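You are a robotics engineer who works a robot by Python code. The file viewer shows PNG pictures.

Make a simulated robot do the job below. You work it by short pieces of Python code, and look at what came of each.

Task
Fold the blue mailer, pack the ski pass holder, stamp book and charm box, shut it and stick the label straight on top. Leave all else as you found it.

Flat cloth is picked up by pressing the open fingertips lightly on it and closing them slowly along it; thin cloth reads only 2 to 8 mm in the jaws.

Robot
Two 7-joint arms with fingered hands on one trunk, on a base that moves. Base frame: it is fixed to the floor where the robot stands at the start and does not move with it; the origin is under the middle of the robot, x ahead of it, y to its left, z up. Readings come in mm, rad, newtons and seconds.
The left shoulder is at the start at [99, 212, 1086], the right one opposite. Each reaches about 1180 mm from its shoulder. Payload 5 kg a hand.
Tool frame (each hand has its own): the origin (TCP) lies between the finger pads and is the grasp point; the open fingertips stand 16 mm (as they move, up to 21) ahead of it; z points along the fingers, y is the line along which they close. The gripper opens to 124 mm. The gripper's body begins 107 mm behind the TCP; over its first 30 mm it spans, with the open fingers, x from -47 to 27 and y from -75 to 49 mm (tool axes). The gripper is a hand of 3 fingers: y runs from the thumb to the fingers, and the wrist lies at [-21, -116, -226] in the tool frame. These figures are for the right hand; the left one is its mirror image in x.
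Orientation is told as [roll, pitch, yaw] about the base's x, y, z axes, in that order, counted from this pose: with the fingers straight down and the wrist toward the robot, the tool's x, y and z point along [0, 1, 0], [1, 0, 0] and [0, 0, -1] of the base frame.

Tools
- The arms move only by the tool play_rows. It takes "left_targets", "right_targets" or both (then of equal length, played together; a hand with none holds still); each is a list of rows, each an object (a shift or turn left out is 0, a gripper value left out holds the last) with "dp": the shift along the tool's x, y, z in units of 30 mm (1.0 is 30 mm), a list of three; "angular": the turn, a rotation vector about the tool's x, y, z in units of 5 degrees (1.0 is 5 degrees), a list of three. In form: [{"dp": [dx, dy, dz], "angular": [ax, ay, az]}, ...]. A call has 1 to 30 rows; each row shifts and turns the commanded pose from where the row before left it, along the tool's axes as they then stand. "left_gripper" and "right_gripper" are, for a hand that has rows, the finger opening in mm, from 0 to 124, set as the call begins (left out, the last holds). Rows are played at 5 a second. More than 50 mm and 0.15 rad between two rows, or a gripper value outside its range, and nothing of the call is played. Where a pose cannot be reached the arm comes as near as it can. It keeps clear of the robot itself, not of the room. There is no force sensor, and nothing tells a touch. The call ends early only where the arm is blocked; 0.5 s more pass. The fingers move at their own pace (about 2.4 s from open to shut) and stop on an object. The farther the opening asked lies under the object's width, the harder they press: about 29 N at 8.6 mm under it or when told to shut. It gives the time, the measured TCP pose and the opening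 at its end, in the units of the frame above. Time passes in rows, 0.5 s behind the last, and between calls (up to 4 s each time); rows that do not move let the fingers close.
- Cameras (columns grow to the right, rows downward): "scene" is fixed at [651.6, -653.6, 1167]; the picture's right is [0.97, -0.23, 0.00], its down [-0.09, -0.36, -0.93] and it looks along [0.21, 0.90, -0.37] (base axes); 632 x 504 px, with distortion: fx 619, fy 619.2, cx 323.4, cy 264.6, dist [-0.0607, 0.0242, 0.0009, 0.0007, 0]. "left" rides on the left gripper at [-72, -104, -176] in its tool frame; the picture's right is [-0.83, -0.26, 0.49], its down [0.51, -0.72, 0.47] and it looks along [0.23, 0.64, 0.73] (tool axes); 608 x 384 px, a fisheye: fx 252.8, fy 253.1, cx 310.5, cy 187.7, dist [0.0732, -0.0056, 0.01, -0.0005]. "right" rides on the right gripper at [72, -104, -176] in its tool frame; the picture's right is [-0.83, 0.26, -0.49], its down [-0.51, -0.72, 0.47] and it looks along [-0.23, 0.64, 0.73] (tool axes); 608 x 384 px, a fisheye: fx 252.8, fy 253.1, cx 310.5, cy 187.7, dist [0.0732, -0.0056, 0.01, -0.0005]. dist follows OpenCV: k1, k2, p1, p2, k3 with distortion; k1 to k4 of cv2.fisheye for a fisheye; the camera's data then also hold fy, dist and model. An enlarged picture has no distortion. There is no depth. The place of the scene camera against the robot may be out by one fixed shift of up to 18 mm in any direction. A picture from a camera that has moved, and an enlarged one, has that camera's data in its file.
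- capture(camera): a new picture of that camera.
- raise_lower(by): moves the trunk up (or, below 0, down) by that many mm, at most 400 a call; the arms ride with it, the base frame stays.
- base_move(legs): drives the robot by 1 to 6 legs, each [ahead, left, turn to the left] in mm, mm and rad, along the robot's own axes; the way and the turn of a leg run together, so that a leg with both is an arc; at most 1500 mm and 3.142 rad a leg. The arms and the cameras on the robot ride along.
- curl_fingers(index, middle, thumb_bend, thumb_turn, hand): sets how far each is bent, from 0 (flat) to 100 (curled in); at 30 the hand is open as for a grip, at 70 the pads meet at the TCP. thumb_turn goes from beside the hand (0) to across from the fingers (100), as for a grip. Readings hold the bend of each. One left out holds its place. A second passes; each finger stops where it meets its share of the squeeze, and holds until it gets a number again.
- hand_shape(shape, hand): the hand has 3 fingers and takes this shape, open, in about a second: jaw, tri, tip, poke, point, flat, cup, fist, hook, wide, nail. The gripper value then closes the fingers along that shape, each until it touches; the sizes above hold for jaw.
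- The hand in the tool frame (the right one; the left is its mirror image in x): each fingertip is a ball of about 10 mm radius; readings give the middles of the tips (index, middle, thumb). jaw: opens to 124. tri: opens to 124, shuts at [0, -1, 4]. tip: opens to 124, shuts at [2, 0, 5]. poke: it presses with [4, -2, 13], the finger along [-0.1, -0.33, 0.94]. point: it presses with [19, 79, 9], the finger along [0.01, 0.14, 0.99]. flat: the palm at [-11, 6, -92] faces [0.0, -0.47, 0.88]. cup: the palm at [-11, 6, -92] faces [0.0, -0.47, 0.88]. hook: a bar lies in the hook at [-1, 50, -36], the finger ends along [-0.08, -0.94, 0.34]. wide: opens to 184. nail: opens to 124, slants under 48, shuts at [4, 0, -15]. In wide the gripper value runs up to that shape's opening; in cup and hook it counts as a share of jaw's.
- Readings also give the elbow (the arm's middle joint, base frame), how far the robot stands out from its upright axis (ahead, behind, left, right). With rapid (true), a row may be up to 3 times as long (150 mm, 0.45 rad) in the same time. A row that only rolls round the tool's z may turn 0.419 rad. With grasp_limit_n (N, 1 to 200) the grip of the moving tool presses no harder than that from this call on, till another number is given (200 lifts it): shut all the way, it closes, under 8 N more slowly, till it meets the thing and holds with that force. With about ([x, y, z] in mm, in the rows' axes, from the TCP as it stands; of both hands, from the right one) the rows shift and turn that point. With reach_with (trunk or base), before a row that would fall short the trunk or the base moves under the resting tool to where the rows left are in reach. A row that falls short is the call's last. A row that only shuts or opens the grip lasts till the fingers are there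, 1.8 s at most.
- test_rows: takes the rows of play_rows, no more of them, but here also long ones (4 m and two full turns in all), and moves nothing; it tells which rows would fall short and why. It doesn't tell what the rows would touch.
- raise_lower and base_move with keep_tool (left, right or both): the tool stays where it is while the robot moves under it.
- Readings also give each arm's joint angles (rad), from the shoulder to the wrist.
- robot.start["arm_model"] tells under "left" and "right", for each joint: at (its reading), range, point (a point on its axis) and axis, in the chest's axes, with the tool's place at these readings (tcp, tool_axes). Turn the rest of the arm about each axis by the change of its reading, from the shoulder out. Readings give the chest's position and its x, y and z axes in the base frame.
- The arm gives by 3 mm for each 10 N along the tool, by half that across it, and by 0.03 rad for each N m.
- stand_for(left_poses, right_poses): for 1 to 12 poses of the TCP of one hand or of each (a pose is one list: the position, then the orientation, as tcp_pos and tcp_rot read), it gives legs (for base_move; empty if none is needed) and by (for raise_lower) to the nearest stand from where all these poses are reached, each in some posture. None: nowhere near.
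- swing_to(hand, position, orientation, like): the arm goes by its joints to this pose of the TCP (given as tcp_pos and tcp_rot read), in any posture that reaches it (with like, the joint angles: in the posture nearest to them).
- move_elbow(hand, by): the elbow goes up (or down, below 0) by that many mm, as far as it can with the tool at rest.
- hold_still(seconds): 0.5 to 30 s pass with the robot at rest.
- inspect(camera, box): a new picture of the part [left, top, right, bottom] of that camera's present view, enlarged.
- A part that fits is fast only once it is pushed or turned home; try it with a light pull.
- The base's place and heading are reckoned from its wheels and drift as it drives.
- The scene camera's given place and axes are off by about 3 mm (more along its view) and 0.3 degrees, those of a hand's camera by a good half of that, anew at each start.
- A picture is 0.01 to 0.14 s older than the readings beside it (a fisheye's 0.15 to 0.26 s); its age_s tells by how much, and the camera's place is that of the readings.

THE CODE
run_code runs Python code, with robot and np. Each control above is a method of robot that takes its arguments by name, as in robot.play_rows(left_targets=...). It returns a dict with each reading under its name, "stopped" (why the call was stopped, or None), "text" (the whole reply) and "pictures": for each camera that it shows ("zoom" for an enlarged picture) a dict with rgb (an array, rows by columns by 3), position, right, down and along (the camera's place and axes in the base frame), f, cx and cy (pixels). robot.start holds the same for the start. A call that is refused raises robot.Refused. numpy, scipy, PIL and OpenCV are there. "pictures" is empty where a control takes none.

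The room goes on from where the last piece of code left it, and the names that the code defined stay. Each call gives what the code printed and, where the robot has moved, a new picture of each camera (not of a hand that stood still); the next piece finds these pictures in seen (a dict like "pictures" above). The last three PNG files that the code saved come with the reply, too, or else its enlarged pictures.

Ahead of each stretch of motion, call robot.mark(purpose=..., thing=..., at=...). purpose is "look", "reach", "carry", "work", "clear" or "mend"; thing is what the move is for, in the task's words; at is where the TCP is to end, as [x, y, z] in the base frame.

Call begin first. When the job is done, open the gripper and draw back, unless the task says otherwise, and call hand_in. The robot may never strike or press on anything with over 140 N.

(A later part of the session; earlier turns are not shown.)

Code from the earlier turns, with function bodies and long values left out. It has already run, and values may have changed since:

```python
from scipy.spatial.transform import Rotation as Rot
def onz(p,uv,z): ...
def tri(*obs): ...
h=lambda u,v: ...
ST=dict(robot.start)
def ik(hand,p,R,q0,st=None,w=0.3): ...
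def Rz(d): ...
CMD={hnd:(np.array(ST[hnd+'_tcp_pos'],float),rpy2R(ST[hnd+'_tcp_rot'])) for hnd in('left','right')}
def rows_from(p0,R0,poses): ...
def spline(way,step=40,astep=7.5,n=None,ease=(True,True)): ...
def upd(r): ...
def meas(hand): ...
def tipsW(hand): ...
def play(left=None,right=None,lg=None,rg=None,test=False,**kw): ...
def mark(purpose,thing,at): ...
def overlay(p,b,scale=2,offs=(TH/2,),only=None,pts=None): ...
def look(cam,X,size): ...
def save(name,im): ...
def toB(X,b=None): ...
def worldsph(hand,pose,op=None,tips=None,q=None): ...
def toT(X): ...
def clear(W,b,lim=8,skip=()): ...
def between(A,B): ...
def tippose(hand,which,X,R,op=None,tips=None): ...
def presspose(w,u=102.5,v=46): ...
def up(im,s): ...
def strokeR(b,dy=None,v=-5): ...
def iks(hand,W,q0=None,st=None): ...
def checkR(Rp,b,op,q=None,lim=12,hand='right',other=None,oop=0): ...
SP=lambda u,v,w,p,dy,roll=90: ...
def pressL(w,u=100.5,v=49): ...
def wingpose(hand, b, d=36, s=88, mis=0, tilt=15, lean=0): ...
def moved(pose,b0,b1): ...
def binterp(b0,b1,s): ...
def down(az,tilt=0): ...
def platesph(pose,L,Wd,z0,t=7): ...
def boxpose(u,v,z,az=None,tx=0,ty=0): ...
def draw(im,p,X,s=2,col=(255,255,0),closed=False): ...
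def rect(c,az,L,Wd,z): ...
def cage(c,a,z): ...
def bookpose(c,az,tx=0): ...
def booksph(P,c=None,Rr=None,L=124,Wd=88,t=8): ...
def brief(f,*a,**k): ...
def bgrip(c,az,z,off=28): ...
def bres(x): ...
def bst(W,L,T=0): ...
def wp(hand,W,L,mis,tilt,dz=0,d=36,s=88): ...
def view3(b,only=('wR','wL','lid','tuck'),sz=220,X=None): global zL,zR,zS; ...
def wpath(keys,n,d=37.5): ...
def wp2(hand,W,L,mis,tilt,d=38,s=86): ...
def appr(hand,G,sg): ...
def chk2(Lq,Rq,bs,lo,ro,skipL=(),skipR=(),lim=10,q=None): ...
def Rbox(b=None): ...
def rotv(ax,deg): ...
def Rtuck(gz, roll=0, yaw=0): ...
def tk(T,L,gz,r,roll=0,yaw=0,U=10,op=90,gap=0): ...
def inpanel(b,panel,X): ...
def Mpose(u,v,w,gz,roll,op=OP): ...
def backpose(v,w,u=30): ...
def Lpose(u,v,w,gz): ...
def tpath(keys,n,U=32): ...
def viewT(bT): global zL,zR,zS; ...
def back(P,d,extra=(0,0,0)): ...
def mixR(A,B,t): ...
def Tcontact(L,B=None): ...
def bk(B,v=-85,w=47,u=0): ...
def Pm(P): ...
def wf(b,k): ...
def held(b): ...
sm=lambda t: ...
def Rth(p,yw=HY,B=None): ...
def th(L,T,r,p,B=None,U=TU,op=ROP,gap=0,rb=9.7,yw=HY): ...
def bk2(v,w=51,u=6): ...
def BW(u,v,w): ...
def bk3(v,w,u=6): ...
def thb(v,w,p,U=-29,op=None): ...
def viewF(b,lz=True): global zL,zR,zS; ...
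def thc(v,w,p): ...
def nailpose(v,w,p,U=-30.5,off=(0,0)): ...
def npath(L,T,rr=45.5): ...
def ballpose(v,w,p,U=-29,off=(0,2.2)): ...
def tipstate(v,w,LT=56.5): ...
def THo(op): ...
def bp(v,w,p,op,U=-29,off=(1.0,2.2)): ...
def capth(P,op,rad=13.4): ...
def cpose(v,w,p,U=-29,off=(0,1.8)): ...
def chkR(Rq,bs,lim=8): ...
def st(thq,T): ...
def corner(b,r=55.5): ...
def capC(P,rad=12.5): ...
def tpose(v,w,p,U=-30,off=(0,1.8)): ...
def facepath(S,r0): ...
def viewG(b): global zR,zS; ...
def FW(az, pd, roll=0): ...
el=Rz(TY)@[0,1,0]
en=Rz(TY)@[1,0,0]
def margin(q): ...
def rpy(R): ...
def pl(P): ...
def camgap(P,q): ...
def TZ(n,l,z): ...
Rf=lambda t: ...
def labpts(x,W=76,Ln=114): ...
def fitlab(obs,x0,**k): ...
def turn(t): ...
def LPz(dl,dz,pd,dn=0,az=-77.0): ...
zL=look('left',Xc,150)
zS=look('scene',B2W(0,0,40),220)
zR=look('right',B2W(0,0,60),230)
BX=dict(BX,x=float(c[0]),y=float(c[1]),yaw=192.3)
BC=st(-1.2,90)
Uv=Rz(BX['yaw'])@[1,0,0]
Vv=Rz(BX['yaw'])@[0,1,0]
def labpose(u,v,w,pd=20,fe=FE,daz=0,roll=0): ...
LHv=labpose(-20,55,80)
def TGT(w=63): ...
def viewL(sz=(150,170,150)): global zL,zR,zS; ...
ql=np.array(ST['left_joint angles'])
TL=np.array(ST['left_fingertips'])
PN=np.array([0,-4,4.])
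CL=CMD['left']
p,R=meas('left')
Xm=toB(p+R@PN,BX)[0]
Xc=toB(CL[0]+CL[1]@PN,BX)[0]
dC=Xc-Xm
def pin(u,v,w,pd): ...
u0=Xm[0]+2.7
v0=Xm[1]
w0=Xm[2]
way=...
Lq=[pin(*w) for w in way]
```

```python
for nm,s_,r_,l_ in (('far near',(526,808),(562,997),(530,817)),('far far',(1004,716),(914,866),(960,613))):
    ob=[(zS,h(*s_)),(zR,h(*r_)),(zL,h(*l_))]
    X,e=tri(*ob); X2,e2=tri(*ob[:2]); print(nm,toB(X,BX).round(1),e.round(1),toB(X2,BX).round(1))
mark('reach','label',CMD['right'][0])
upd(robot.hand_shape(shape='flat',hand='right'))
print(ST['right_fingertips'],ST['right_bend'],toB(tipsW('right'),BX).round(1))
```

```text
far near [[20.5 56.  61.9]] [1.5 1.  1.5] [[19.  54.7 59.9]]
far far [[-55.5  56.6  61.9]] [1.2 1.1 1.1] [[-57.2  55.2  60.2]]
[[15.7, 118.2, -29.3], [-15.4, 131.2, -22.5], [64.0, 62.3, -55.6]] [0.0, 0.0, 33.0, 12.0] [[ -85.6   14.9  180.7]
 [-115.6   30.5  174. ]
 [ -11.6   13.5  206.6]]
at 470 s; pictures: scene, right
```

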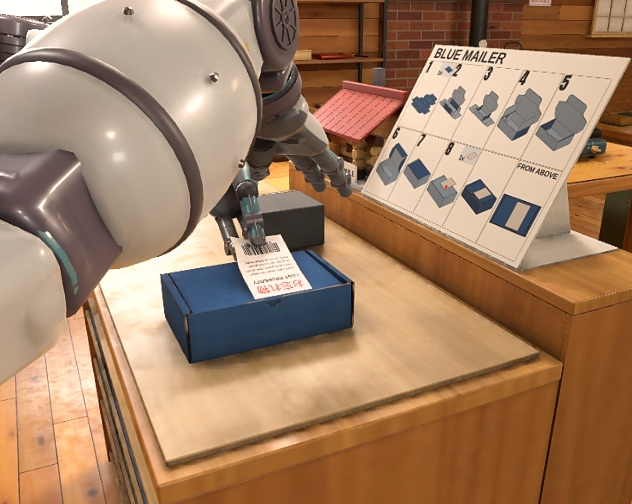

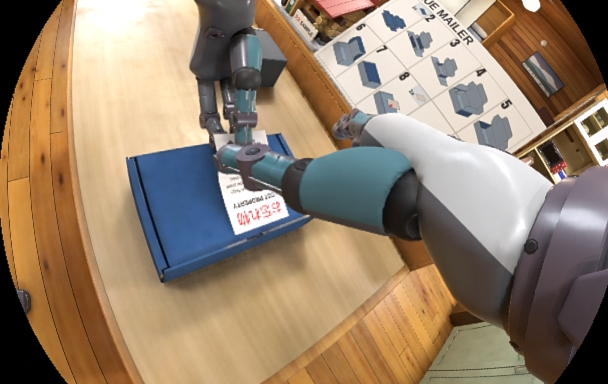

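```python
TF=np.array(ST['right_fingertips']); TFm=TF[:2].mean(0)
a_=TF[1]-TF[0]; a_/=np.linalg.norm(a_); f_=np.array([0,.88,.47]); f_=f_-(f_@a_)*a_; f_/=np.linalg.norm(f_)
def RFl(s=42):
    fw=-Vv*np.cos(np.radians(s))+np.array([0,0,-np.sin(np.radians(s))]); aw=-Uv
    return np.c_[aw,fw,np.cross(aw,fw)]@np.c_[a_,f_,np.cross(a_,f_)].T
def fp(u,v,w,s=42): R=RFl(s); return (BW(u,v,w)-R@TFm,R)
P=fp(-19,48,66); print(P[1].round(2),toB(P[0]+TF@P[1].T,BX).round(1),P[0].round())
CR=CMD['right']; cur=(CR[0]+CR[1]@TFm,CR[1])
tw=spline([cur,(BW(-30,48,105),RFl()),(BW(-19,48,80),RFl())],step=24,astep=6,ease=(True,False))+[(BW(-19,48,w),RFl()) for w in (73,69,66.5)]
Rq=[(p-R@TFm,R) for p,R in tw]; print(len(Rq))
qr=np.array(ST['right_joint angles']); A=worldsph('left',CMD['left'],tips=TL)
for P in Rq+[fp(-19,-55,68),fp(-36,-55,68),fp(-2,-55,68)]:
    qr,e=ik('right',*P,qr); B=worldsph('right',P,184,q=qr); B=B[B[:,4]>=3]; T_=np.c_[P[0]+TF@P[1].T,[11,11,13],[0,1,2]]; B=np.vstack([B,T_])
    print(clear(B,BC,10),between(A,B),round(e,1))
print(qr.round(2).tolist())
print(robot.test_rows(right_targets=rows_from(*CR,Rq))['text'])
```

```text
[[-0.9  0.2  0.2]
 [ 0.1  1.  -0.2]
 [-0.3 -0.2 -0.9]] [[ -1.8  48.   66. ]
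 [-36.2  48.   66. ]
 [ 68.2  76.1  87.4]] [737. -82. 853.]
11
{} (81, 'thumb', 'thumb') 0.0
{} (78, 'thumb', 'index') 0.0
{} (72, 'thumb', 'index') 0.0
{} (66, 'thumb', 'index') 0.0
{} (62, 'thumb', 'index') 0.0
{} (60, 'thumb', 'index') 0.0
{} (61, 'thumb', 'index') 0.0
{'lid:index': 7, 'lid:middle': 7} (66, 'thumb', 'index') 0.0
{'front:middle': 9, 'lid:index': 0, 'lid:middle': 0, 'tuck:index': 7, 'tuck:middle': 7} (68, 'thumb', 'index') 0.0
{'front:index': 10, 'front:middle': 8, 'lid:index': -4, 'lid:middle': -4, 'tuck:index': 5, 'tuck:middle': 5} (70, 'thumb', 'index') 0.0
{'front:index': 9, 'front:middle': 7, 'lid:index': -7, 'lid:middle': -7, 'tuck:index': 4, 'tuck:middle': 4} (71, 'thumb', 'index') 0.0
{'back:index': 0, 'back:middle': 0, 'lid:index': -7, 'lid:middle': -7} (-8, 'middle', 'index') 0.0
{'back:index': 0, 'back:middle': 0, 'lid:index': -7, 'lid:middle': -7} (-1, 'middle', 'index') 0.0
{'back:index': 0, 'back:middle': 0, 'lid:index': -7, 'lid:middle': -7} (-1, 'middle', 'middle') 0.0
[1.48, 0.53, -1.06, 1.88, 0.99, -1.35, -0.37]
every row is in reach
right fingertips at the last pose, as now bent (base frame): [[736.0, 41.0, 857.0], [769.0, 48.0, 857.0], [674.0, -1.0, 878.0]]
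at 470 s; pictures: scene
```

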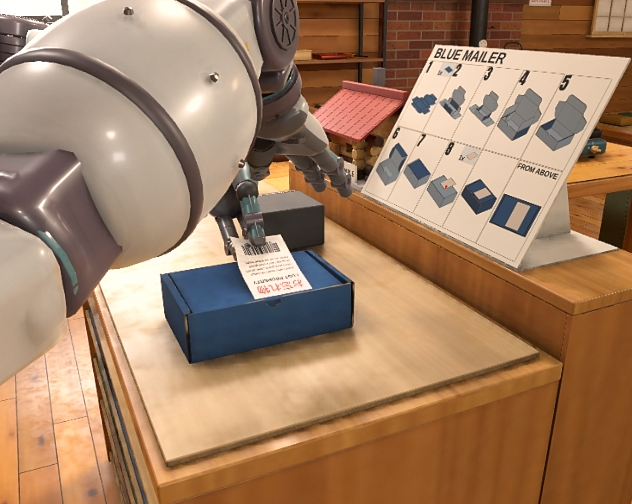

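```python
mark('work','label',Rq[-1][0])
r=play(right=Rq+[Rq[-1]])
print(ST['right_fingertips'],ST['right_bend'],(meas('right')[0]-CMD['right'][0]).round(1),np.degrees(Rot.from_matrix(meas('right')[1]@CMD['right'][1].T).as_rotvec()).round(2))
viewL((170,220,170))
```

```text
[[15.5, 119.0, -31.0], [-14.6, 131.9, -23.5], [51.2, 69.1, -58.3]] [0.0, 0.0, 70.0, 0.0] [0.6 0.3 2.4] [ 0.2 -0.1  0.1]
left tips [[-25.4, -40.7, 90.3], [-1.8, -40.7, 89.5], [-18.6, -33.7, 104.3]] right tips [[-2.4, 46.7, 70.9], [-35.9, 46.6, 70.1], [54.2, 73.3, 95.4]] [ 0.2 -1.  -0.2]
at 473 s; pictures: scene, right, c.png, a.png, b.png
```

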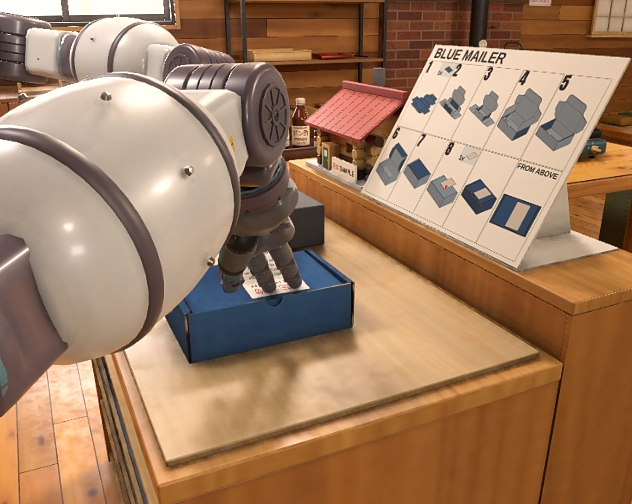

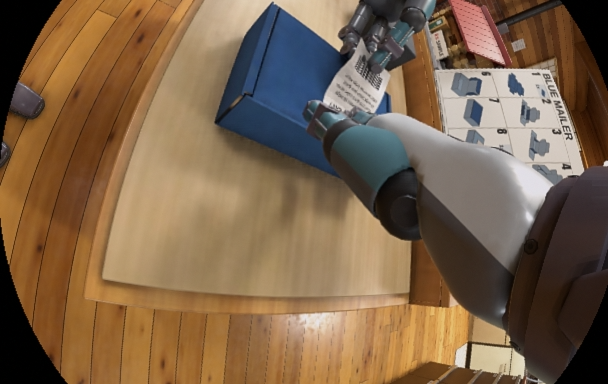

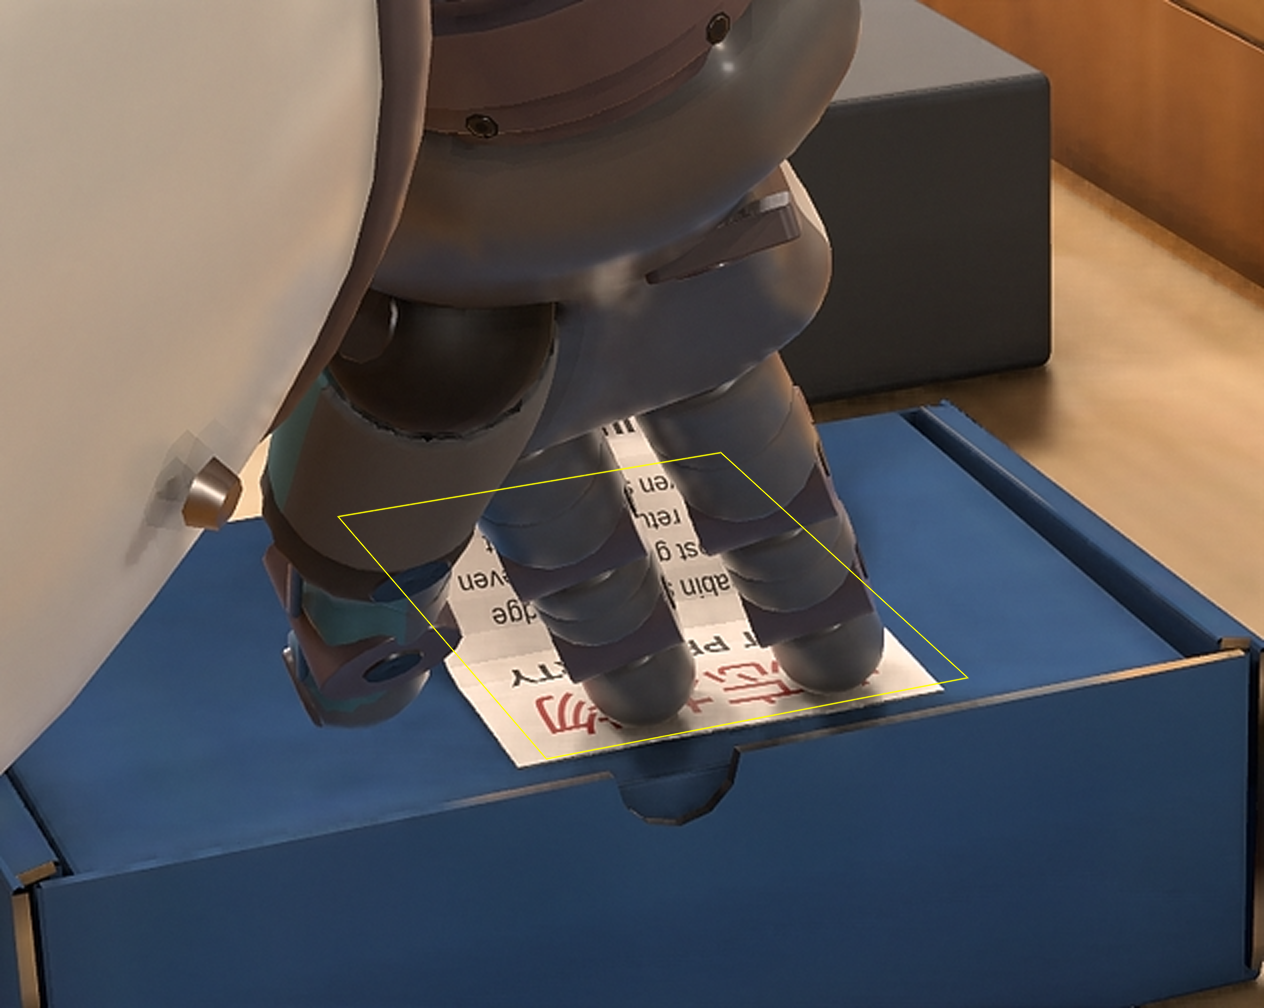

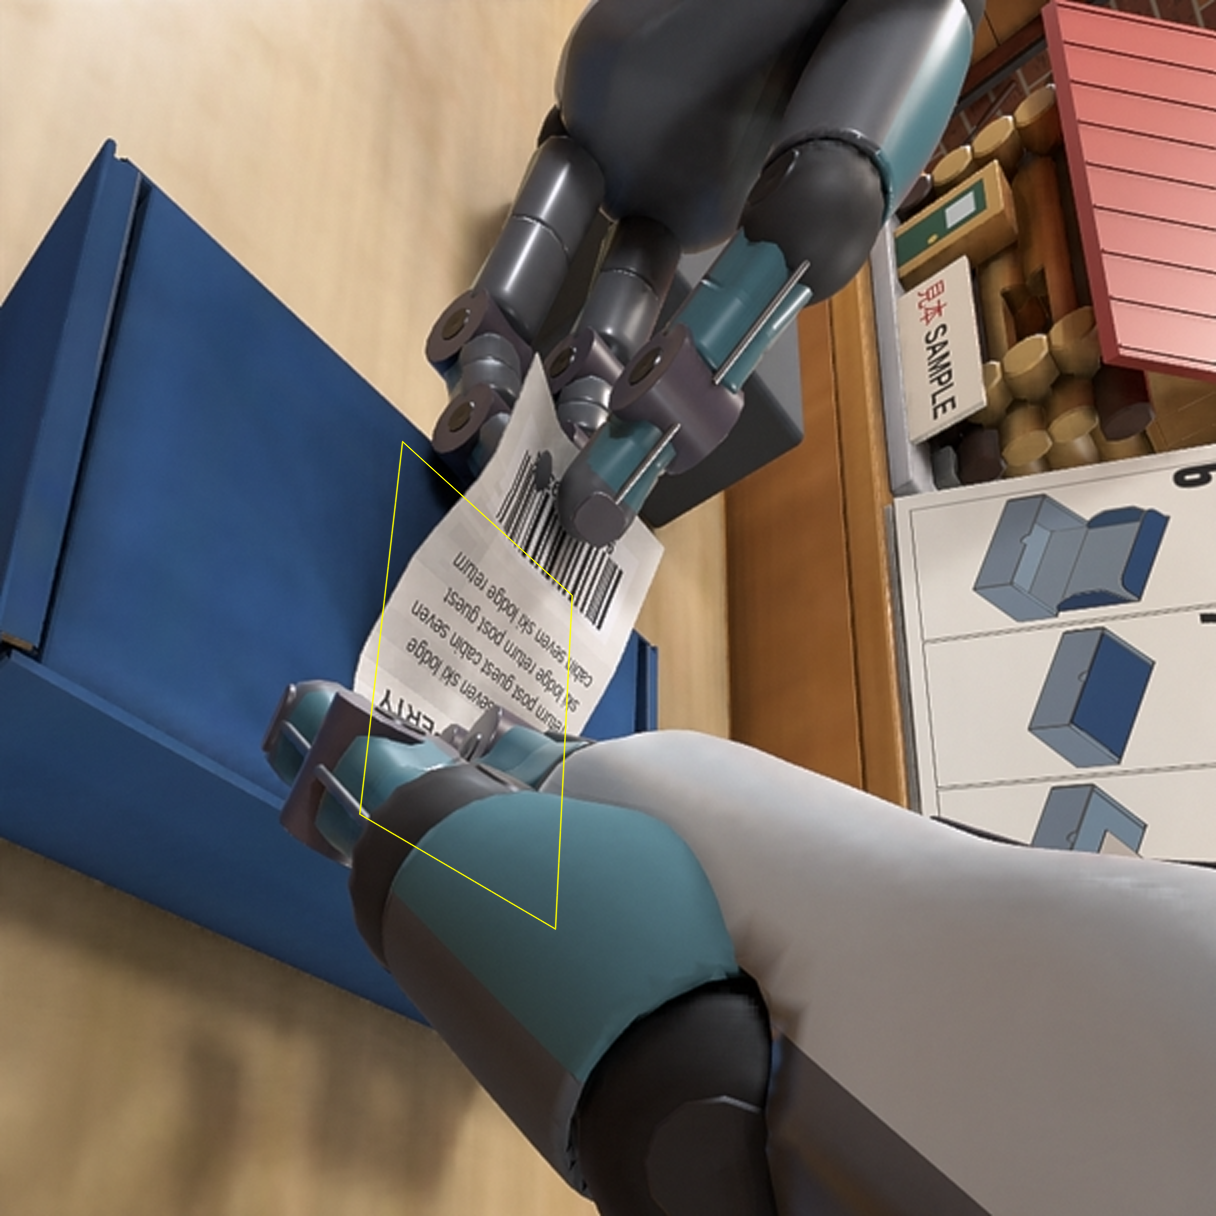

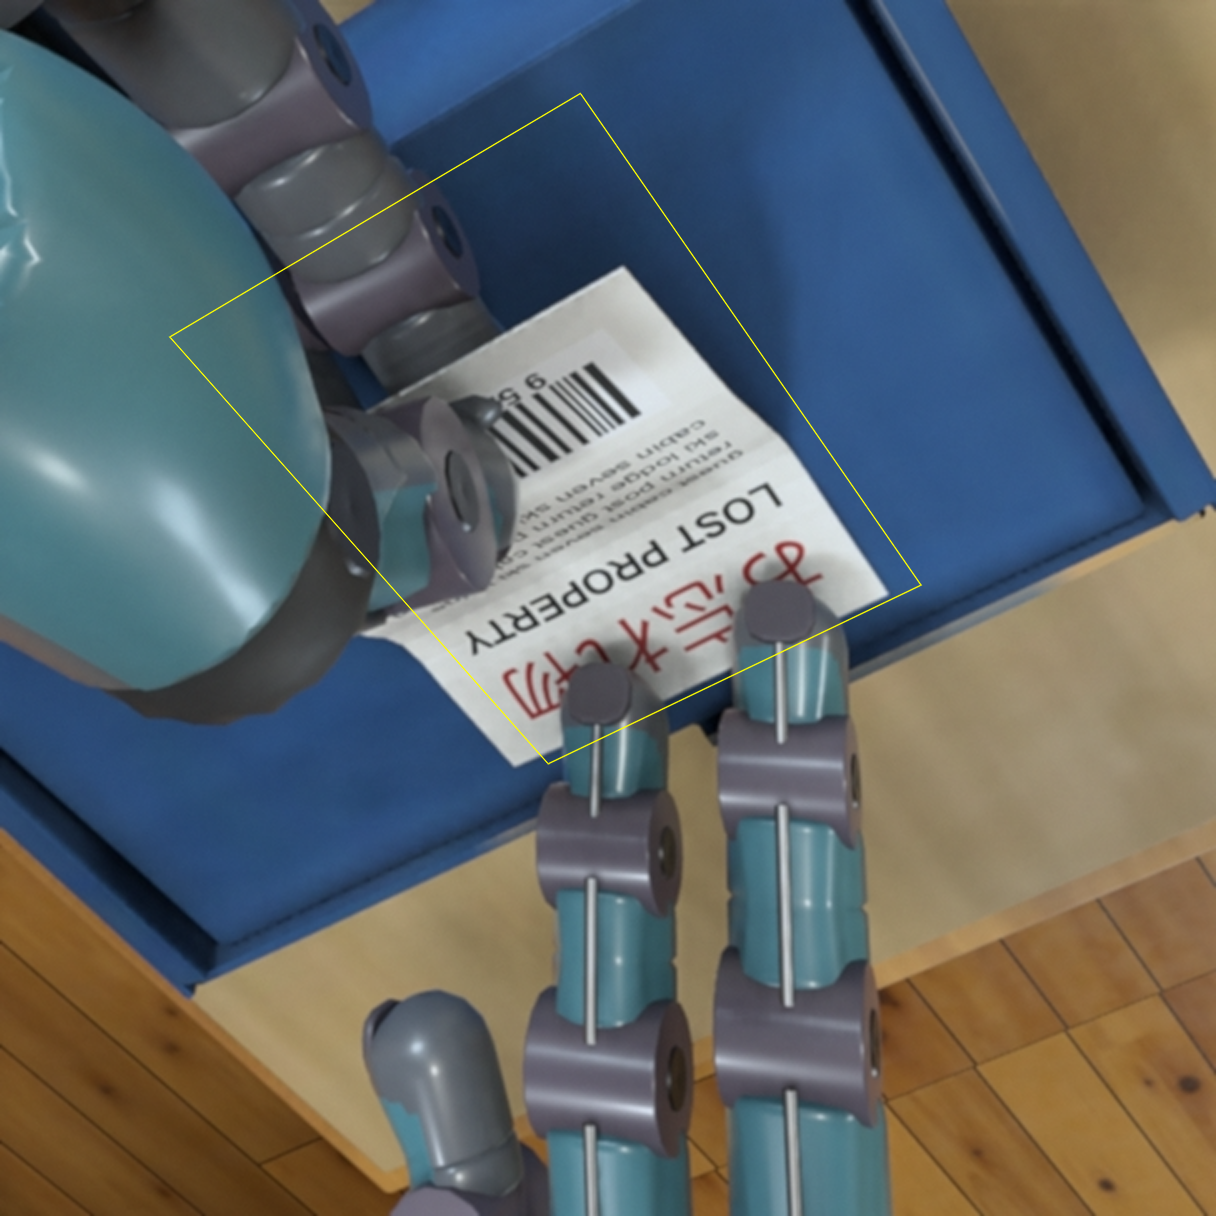

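```python
print([toB(onz(zL,h(*p),851.3),BX).round(1) for p in ((514,766),(888,595))],[toB(onz(zS,h(*p),849.5),BX).round(1) for p in ((519,767),(944,690))])
CL=CMD['left']
Lend=(CL[0]-Vv*58+[0,0,-14],CL[1])
mark('clear','label',Lend[0])
upd(robot.curl_fingers(thumb_bend=54,hand='left'))
print(ST['left_fingertips'],ST['left_bend'])
Lq=[(CL[0]-Vv*d+[0,0,dz],CL[1]) for d,dz in ((3,0),(9,0),(17,0),(26,-1),(36,-3),(46,-7),(54,-12),(58,-14))]
TL2=np.array(ST['left_fingertips'])
cl=[clear(worldsph('left',P,tips=TL2),BC,9,skip=('tuck','front')) for P in Lq]; print(cl)
if all(min(c.values(),default=9)>=2 for c in cl):
    r=play(left=Lq+[Lq[-1]])
viewL((170,220,190))
```

```text
[array([[23.6, 52.8, 62.3]]), array([[-52.2,  54.6,  62.3]])] [array([[21.7, 52.6, 60.5]]), array([[-54.1,  54.5,  60.5]])]
[[-7.8, 4.8, 3.8], [16.0, 4.9, 2.7], [2.1, -34.8, 2.2]] [71.0, 71.0, 60.0, 100.0]
[{'back:middle': 5, 'lid:middle': 5}, {'back:middle': 6, 'lid:middle': 6}, {}, {}, {}, {}, {}, {}]
left tips [[-26.5, -99.9, 74.3], [-2.4, -99.4, 75.6], [-16.1, -81.1, 112.6]] right tips [[-0.7, 45.0, 72.8], [-35.6, 47.2, 69.6], [54.5, 74.0, 95.1]] [ 1.3 -0.4 -0.5]
at 477 s; pictures: scene, right, left, c.png, a.png, b.png
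```

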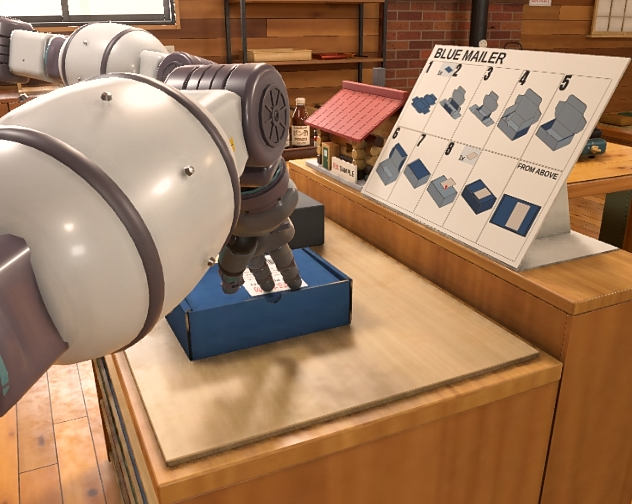

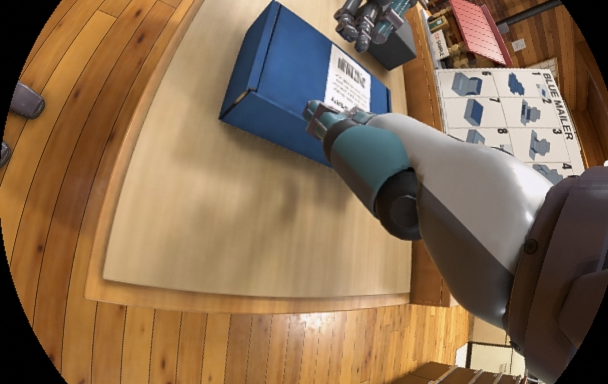

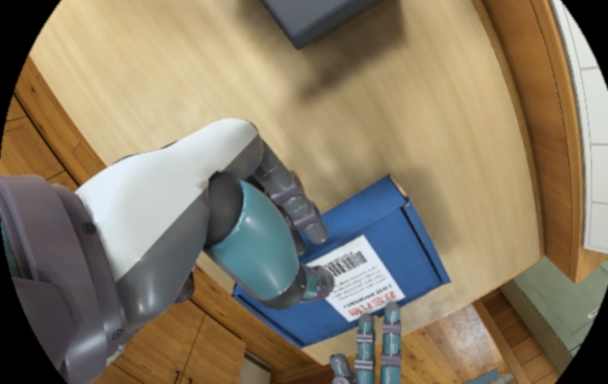

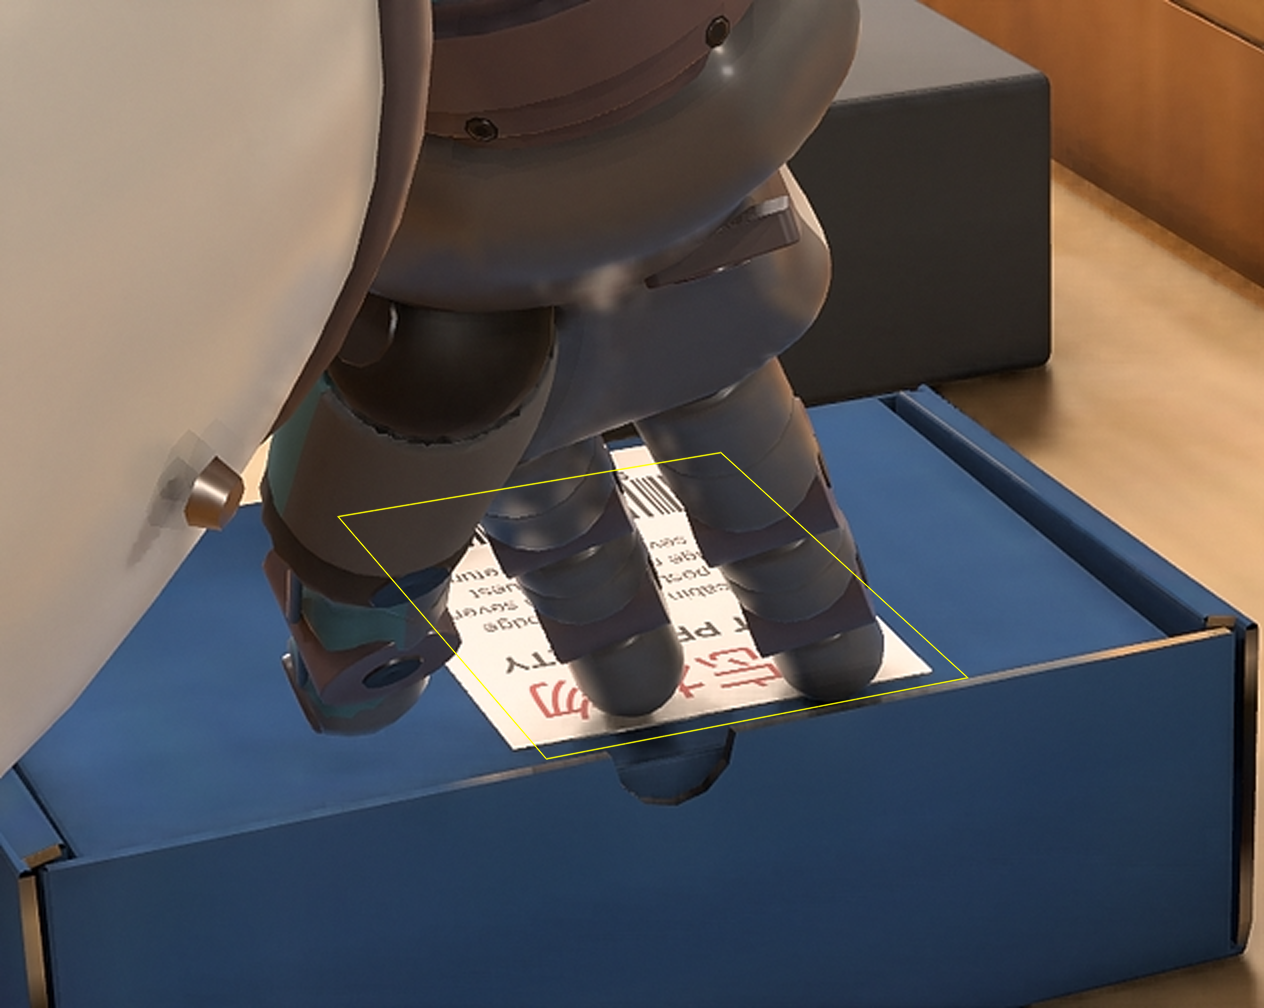

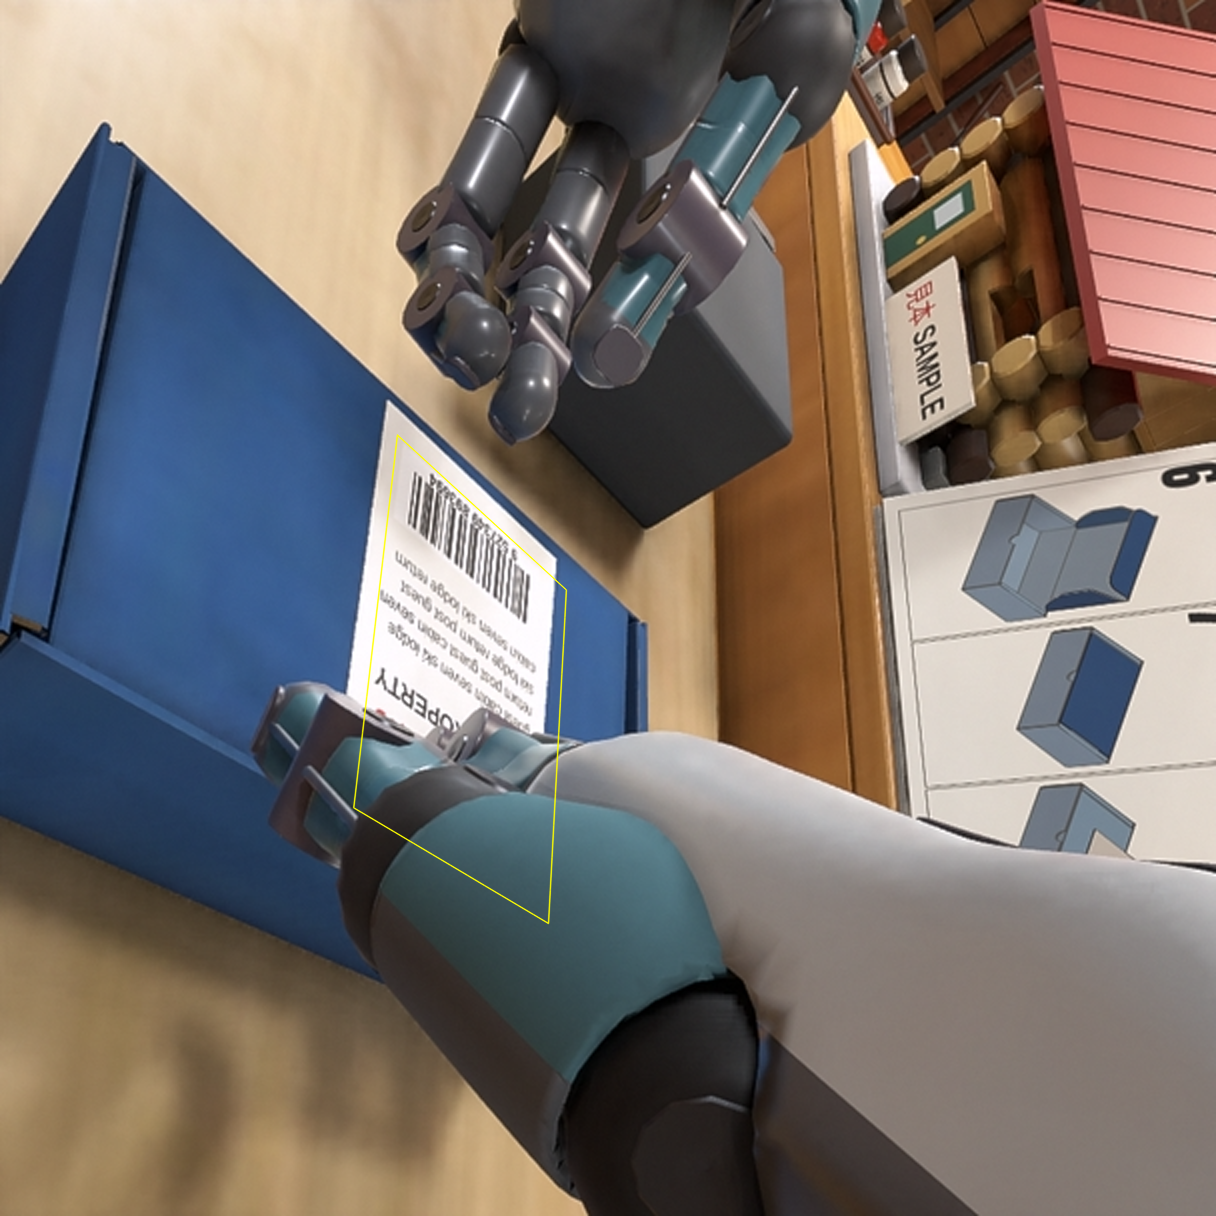

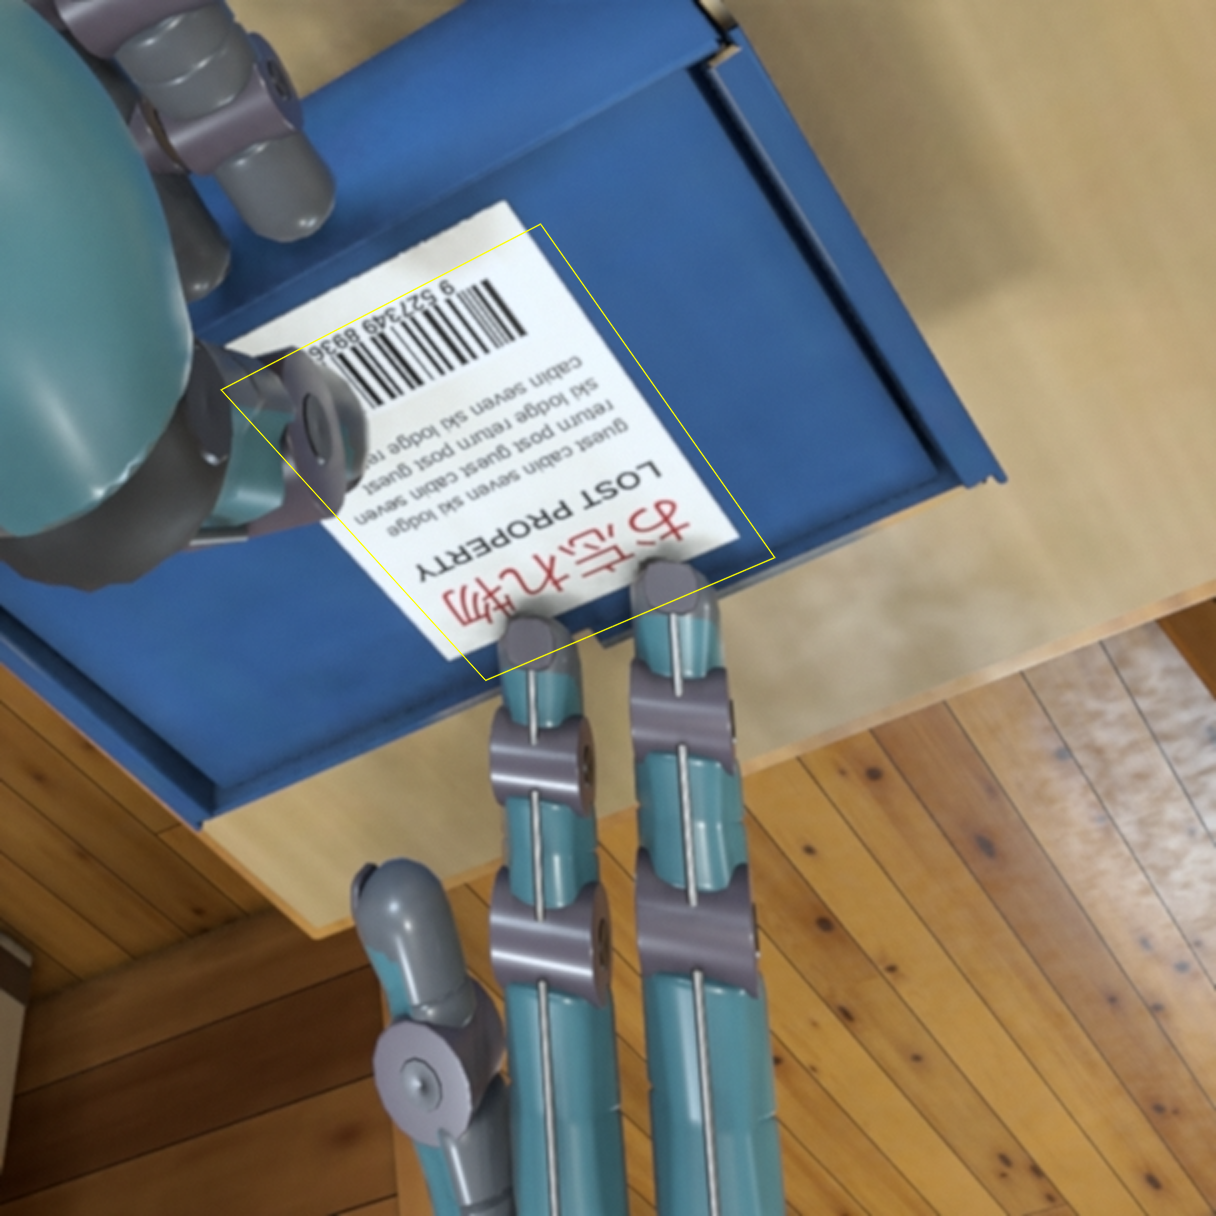

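```python
def P_(p,px,z): return toB(onz(p,h(*px),z),BX)[0].round(1)
print('L lid corners',P_(zL,(692,66),853.6),P_(zL,(940,472),851.3),P_(zL,(216,790),851.3))
print('L label',P_(zL,(506,200),853.8),P_(zL,(740,537),851.6),P_(zL,(449,660),851.6),P_(zL,(226,347),853.8))
print('R lid corners',P_(zR,(146,176),853),P_(zR,(50,640),850.5),P_(zR,(629,621),853))
print('R label',P_(zR,(388,400),853.2),P_(zR,(556,560),853.2),P_(zR,(347,690),851.3))
print('S box',P_(zS,(20,875),852.6),P_(zS,(1256,626),852.6),P_(zS,(924,385),852.6),'label',P_(zS,(513,749),849.5),P_(zS,(932,672),849.5))
for a,b_ in (((388,400),(226,347)),((556,560),(506,200)),((629,621),(692,66))):
    X,e=tri((zR,h(*a)),(zL,h(*b_))); print(toB(X,BX).round(1),e.round(1))
z5=look('left',BW(-15,-68,64),80); save('b.png',overlay(z5,None))
z6=look('right',BW(-15,-62,64),90); save('a.png',overlay(z6,None))
```

```text
L lid corners [-97.9 -74.2  64.6] [-99.2  51.5  62.3] [97.2 54.4 62.3]
L label [-55.2 -67.4  64.8] [-54.2  45.   62.6] [21.6 44.2 62.6] [ 10.4 -67.6  64.8]
R lid corners [100.2 -66.8  64. ] [98.2 57.3 61.5] [-93.4 -69.6  64. ]
R label [ 22.3 -67.3  64.2] [-52.7 -66.4  64.2] [23.7 25.6 62.3]
S box [106.7  63.1  63.6] [-111.6   59.5   63.6] [-109.2  -77.7   63.6] label [20.3 45.5 60.5] [-55.3  46.7  60.5]
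[[ 16.4 -67.8  61.9]] [5. 5.]
[[-54.4 -67.1  63.6]] [0.8 0.8]
[[-97.4 -72.9  62. ]] [0.7 0.7]
at 477 s; pictures: b.png, a.png
```

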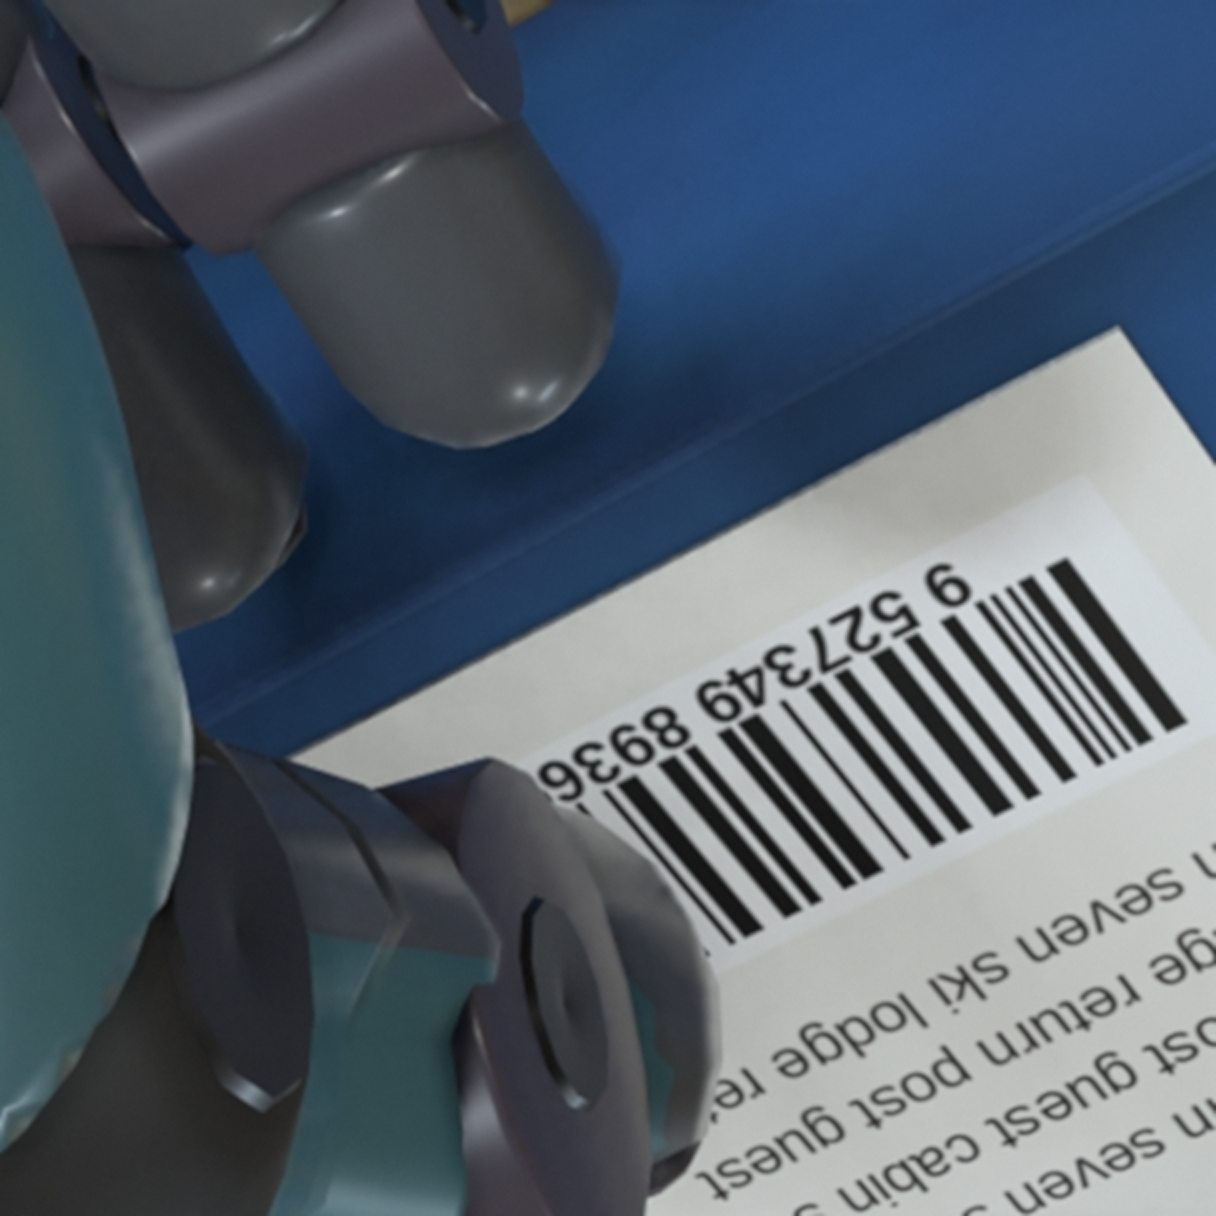

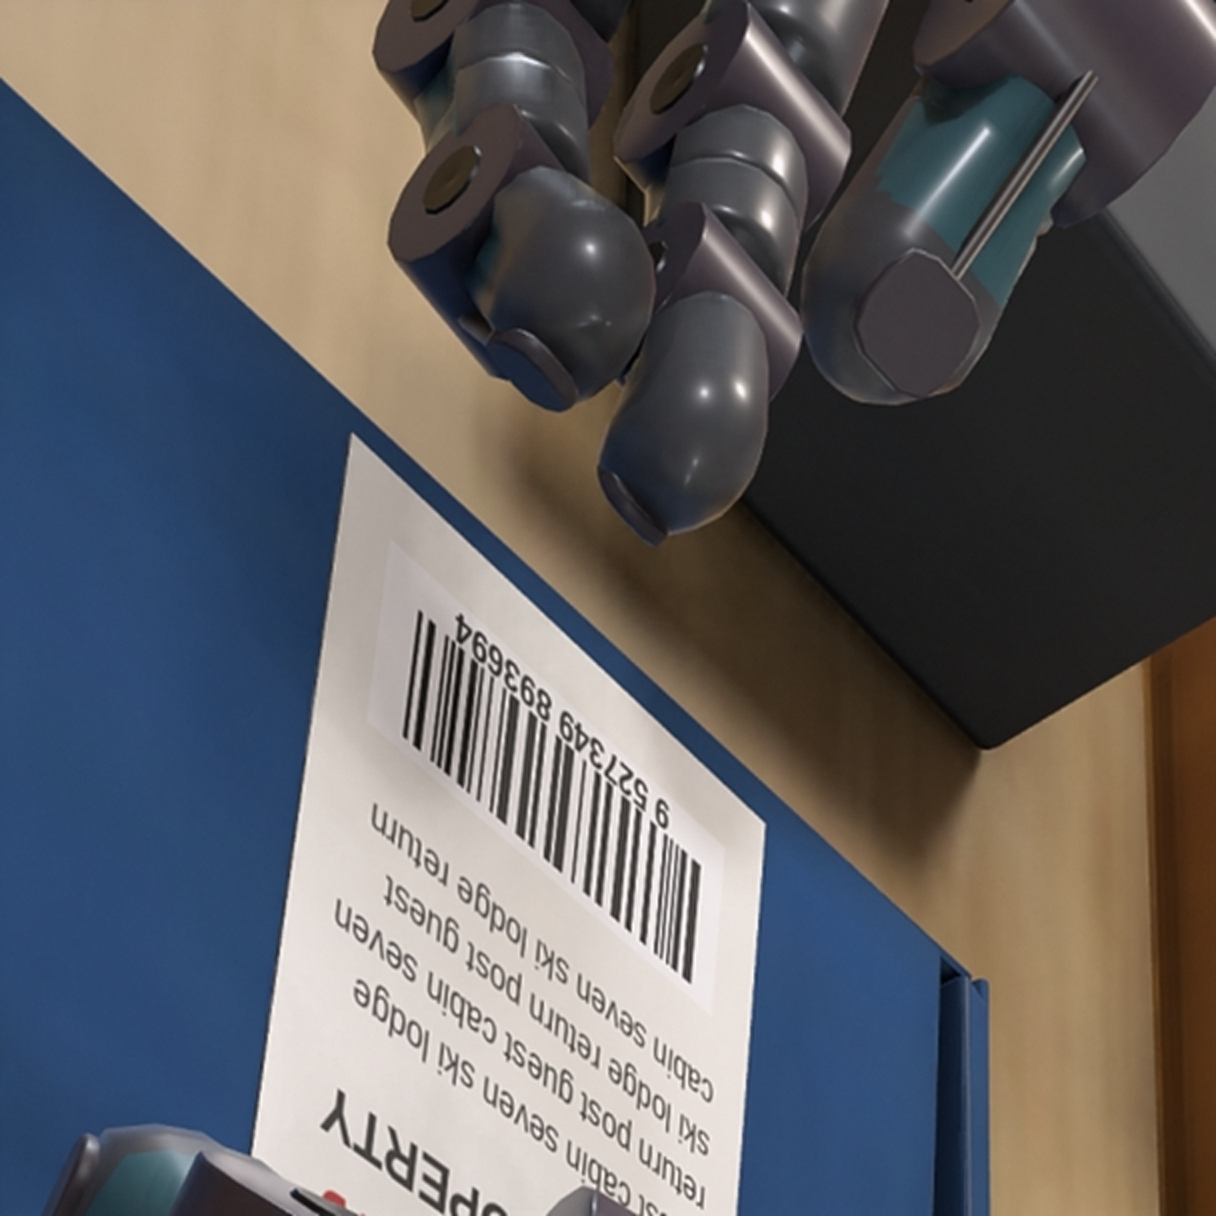

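```python
c=BW(0,-7.5,0); BX=dict(BX,x=float(c[0]),y=float(c[1]),yaw=BX['yaw']+0.9); BC=st(-1.2,90)
Uv=Rz(BX['yaw'])@[1,0,0]; Vv=Rz(BX['yaw'])@[0,1,0]
CL=CMD['left']; CR=CMD['right']
LB=(BW(-16,-90,43),FW(BX['yaw']-270,36))
print(toB(CL[0],BX).round(1),toB(CR[0]+CR[1]@TFm,BX).round(1))
Lq=spline([CL,(BW(-16,-95,62),FW(BX['yaw']-270,33)),LB],n=6)
TLc=np.array([[-8.5,8,4.4],[15.5,8,4],[0,-10.6,3.6]])
ql=np.array(ST['left_joint angles'])
for i,P in enumerate(Lq):
    ql,e=ik('left',*P,ql); print(clear(worldsph('left',P,tips=TL2 if i<2 else TLc,q=ql),BC,14,skip=('tuck','front')),round(e,1))
def wz(v): return np.interp(v,[-60,53],[67.4,65.0])
def uz(v): return -16.5+(v+3.3)*0.028
def stroke(du,v0=50,v1=-55.5,n=10):
    s=np.array([.4,.8]+[1]*(n-4)+[.75,.35]); vs=v0+(v1-v0)*np.cumsum(s)/s.sum()
    return [fp(uz(v)+du,v,wz(v)) for v in vs]
S1=stroke(0,v0=54)
A=worldsph('left',LB,tips=TLc); qr=np.array(ST['right_joint angles']); TF2=np.array(ST['right_fingertips'])
for P in (S1[-1],stroke(17)[-1],stroke(-17)[-1]):
    qr,e=ik('right',*P,qr); B=worldsph('right',P,184,q=qr); B=np.vstack([B[B[:,4]>=3],np.c_[P[0]+TF2@P[1].T,[11,11,13],[0,1,2]]]); print(clear(B,BC,12),between(A,B),round(e,1))
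print(robot.test_rows(left_targets=rows_from(*CL,Lq+[LB]*10),right_targets=rows_from(*CR,[CR]*6+S1))['text'])
```

```text
[[-19.1 -93.1  82.5]] [[-18.1  55.8  66.5]]
{} 0.0
{} 0.0
{'back:thumb': 9, 'lid:thumb': 9} 0.0
{'back:thumb': 6, 'lid:thumb': 6} 0.0
{'back:thumb': 4, 'lid:thumb': 7} 0.0
{'back:index': 13, 'back:middle': 14, 'back:thumb': 2, 'lid:thumb': 8} 0.0
{'back:index': -2, 'back:middle': -2, 'lid:index': -4, 'lid:middle': -7} (12, 'thumb', 'index') 0.0
{'back:index': -2, 'back:middle': -2, 'lid:index': -4, 'lid:middle': -7} (8, 'thumb', 'middle') 0.0
{'back:index': -2, 'back:middle': -2, 'lid:index': -4, 'lid:middle': -7} (8, 'thumb', 'index') 0.0
every row is in reach
left fingertips at the last pose, as now bent (base frame): [[725.0, 188.0, 824.0], [702.0, 182.0, 824.0], [721.0, 162.0, 858.0]]
right fingertips at the last pose, as now bent (base frame): [[709.0, 152.0, 861.0], [744.0, 157.0, 858.0], [662.0, 111.0, 883.0]]
at 477 s; pictures: scene
```

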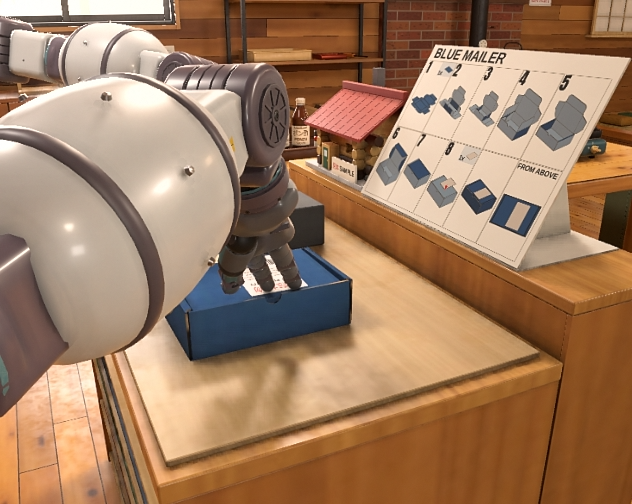

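```python
mark('work','label',S1[-1][0])
r=play(left=Lq,right=[CR]*5+S1+[S1[-1]],lg=2)
print(ST['right_fingertips'],(meas('right')[0]-CMD['right'][0]).round(1),np.degrees(Rot.from_matrix(meas('right')[1]@CMD['right'][1].T).as_rotvec()).round(2))
def TGT(w=63): return np.array([BW(uz(-60)+38,-60,w+1),BW(uz(-60)-38,-60,w+1),BW(uz(54)-38,53,w-1.5),BW(uz(54)+38,55,w-1.5)])
viewL((170,220,190))
```

```text
[[15.6, 118.0, -30.7], [-14.6, 131.9, -23.5], [51.2, 69.1, -58.3]] [ 0.5 -1.2  3.1] [ 0.7 -0.3 -0.5]
left tips [[-23.4, -88.6, 36.9], [1.4, -89.6, 38.8], [-15.0, -83.5, 48.9]] right tips [[-1.7, -54.2, 73.3], [-35.7, -54.9, 72.8], [54.8, -28.9, 97.5]] [-1.2 -0.4  0.3]
at 480 s; pictures: scene, right, left, c.png, a.png, b.png
```

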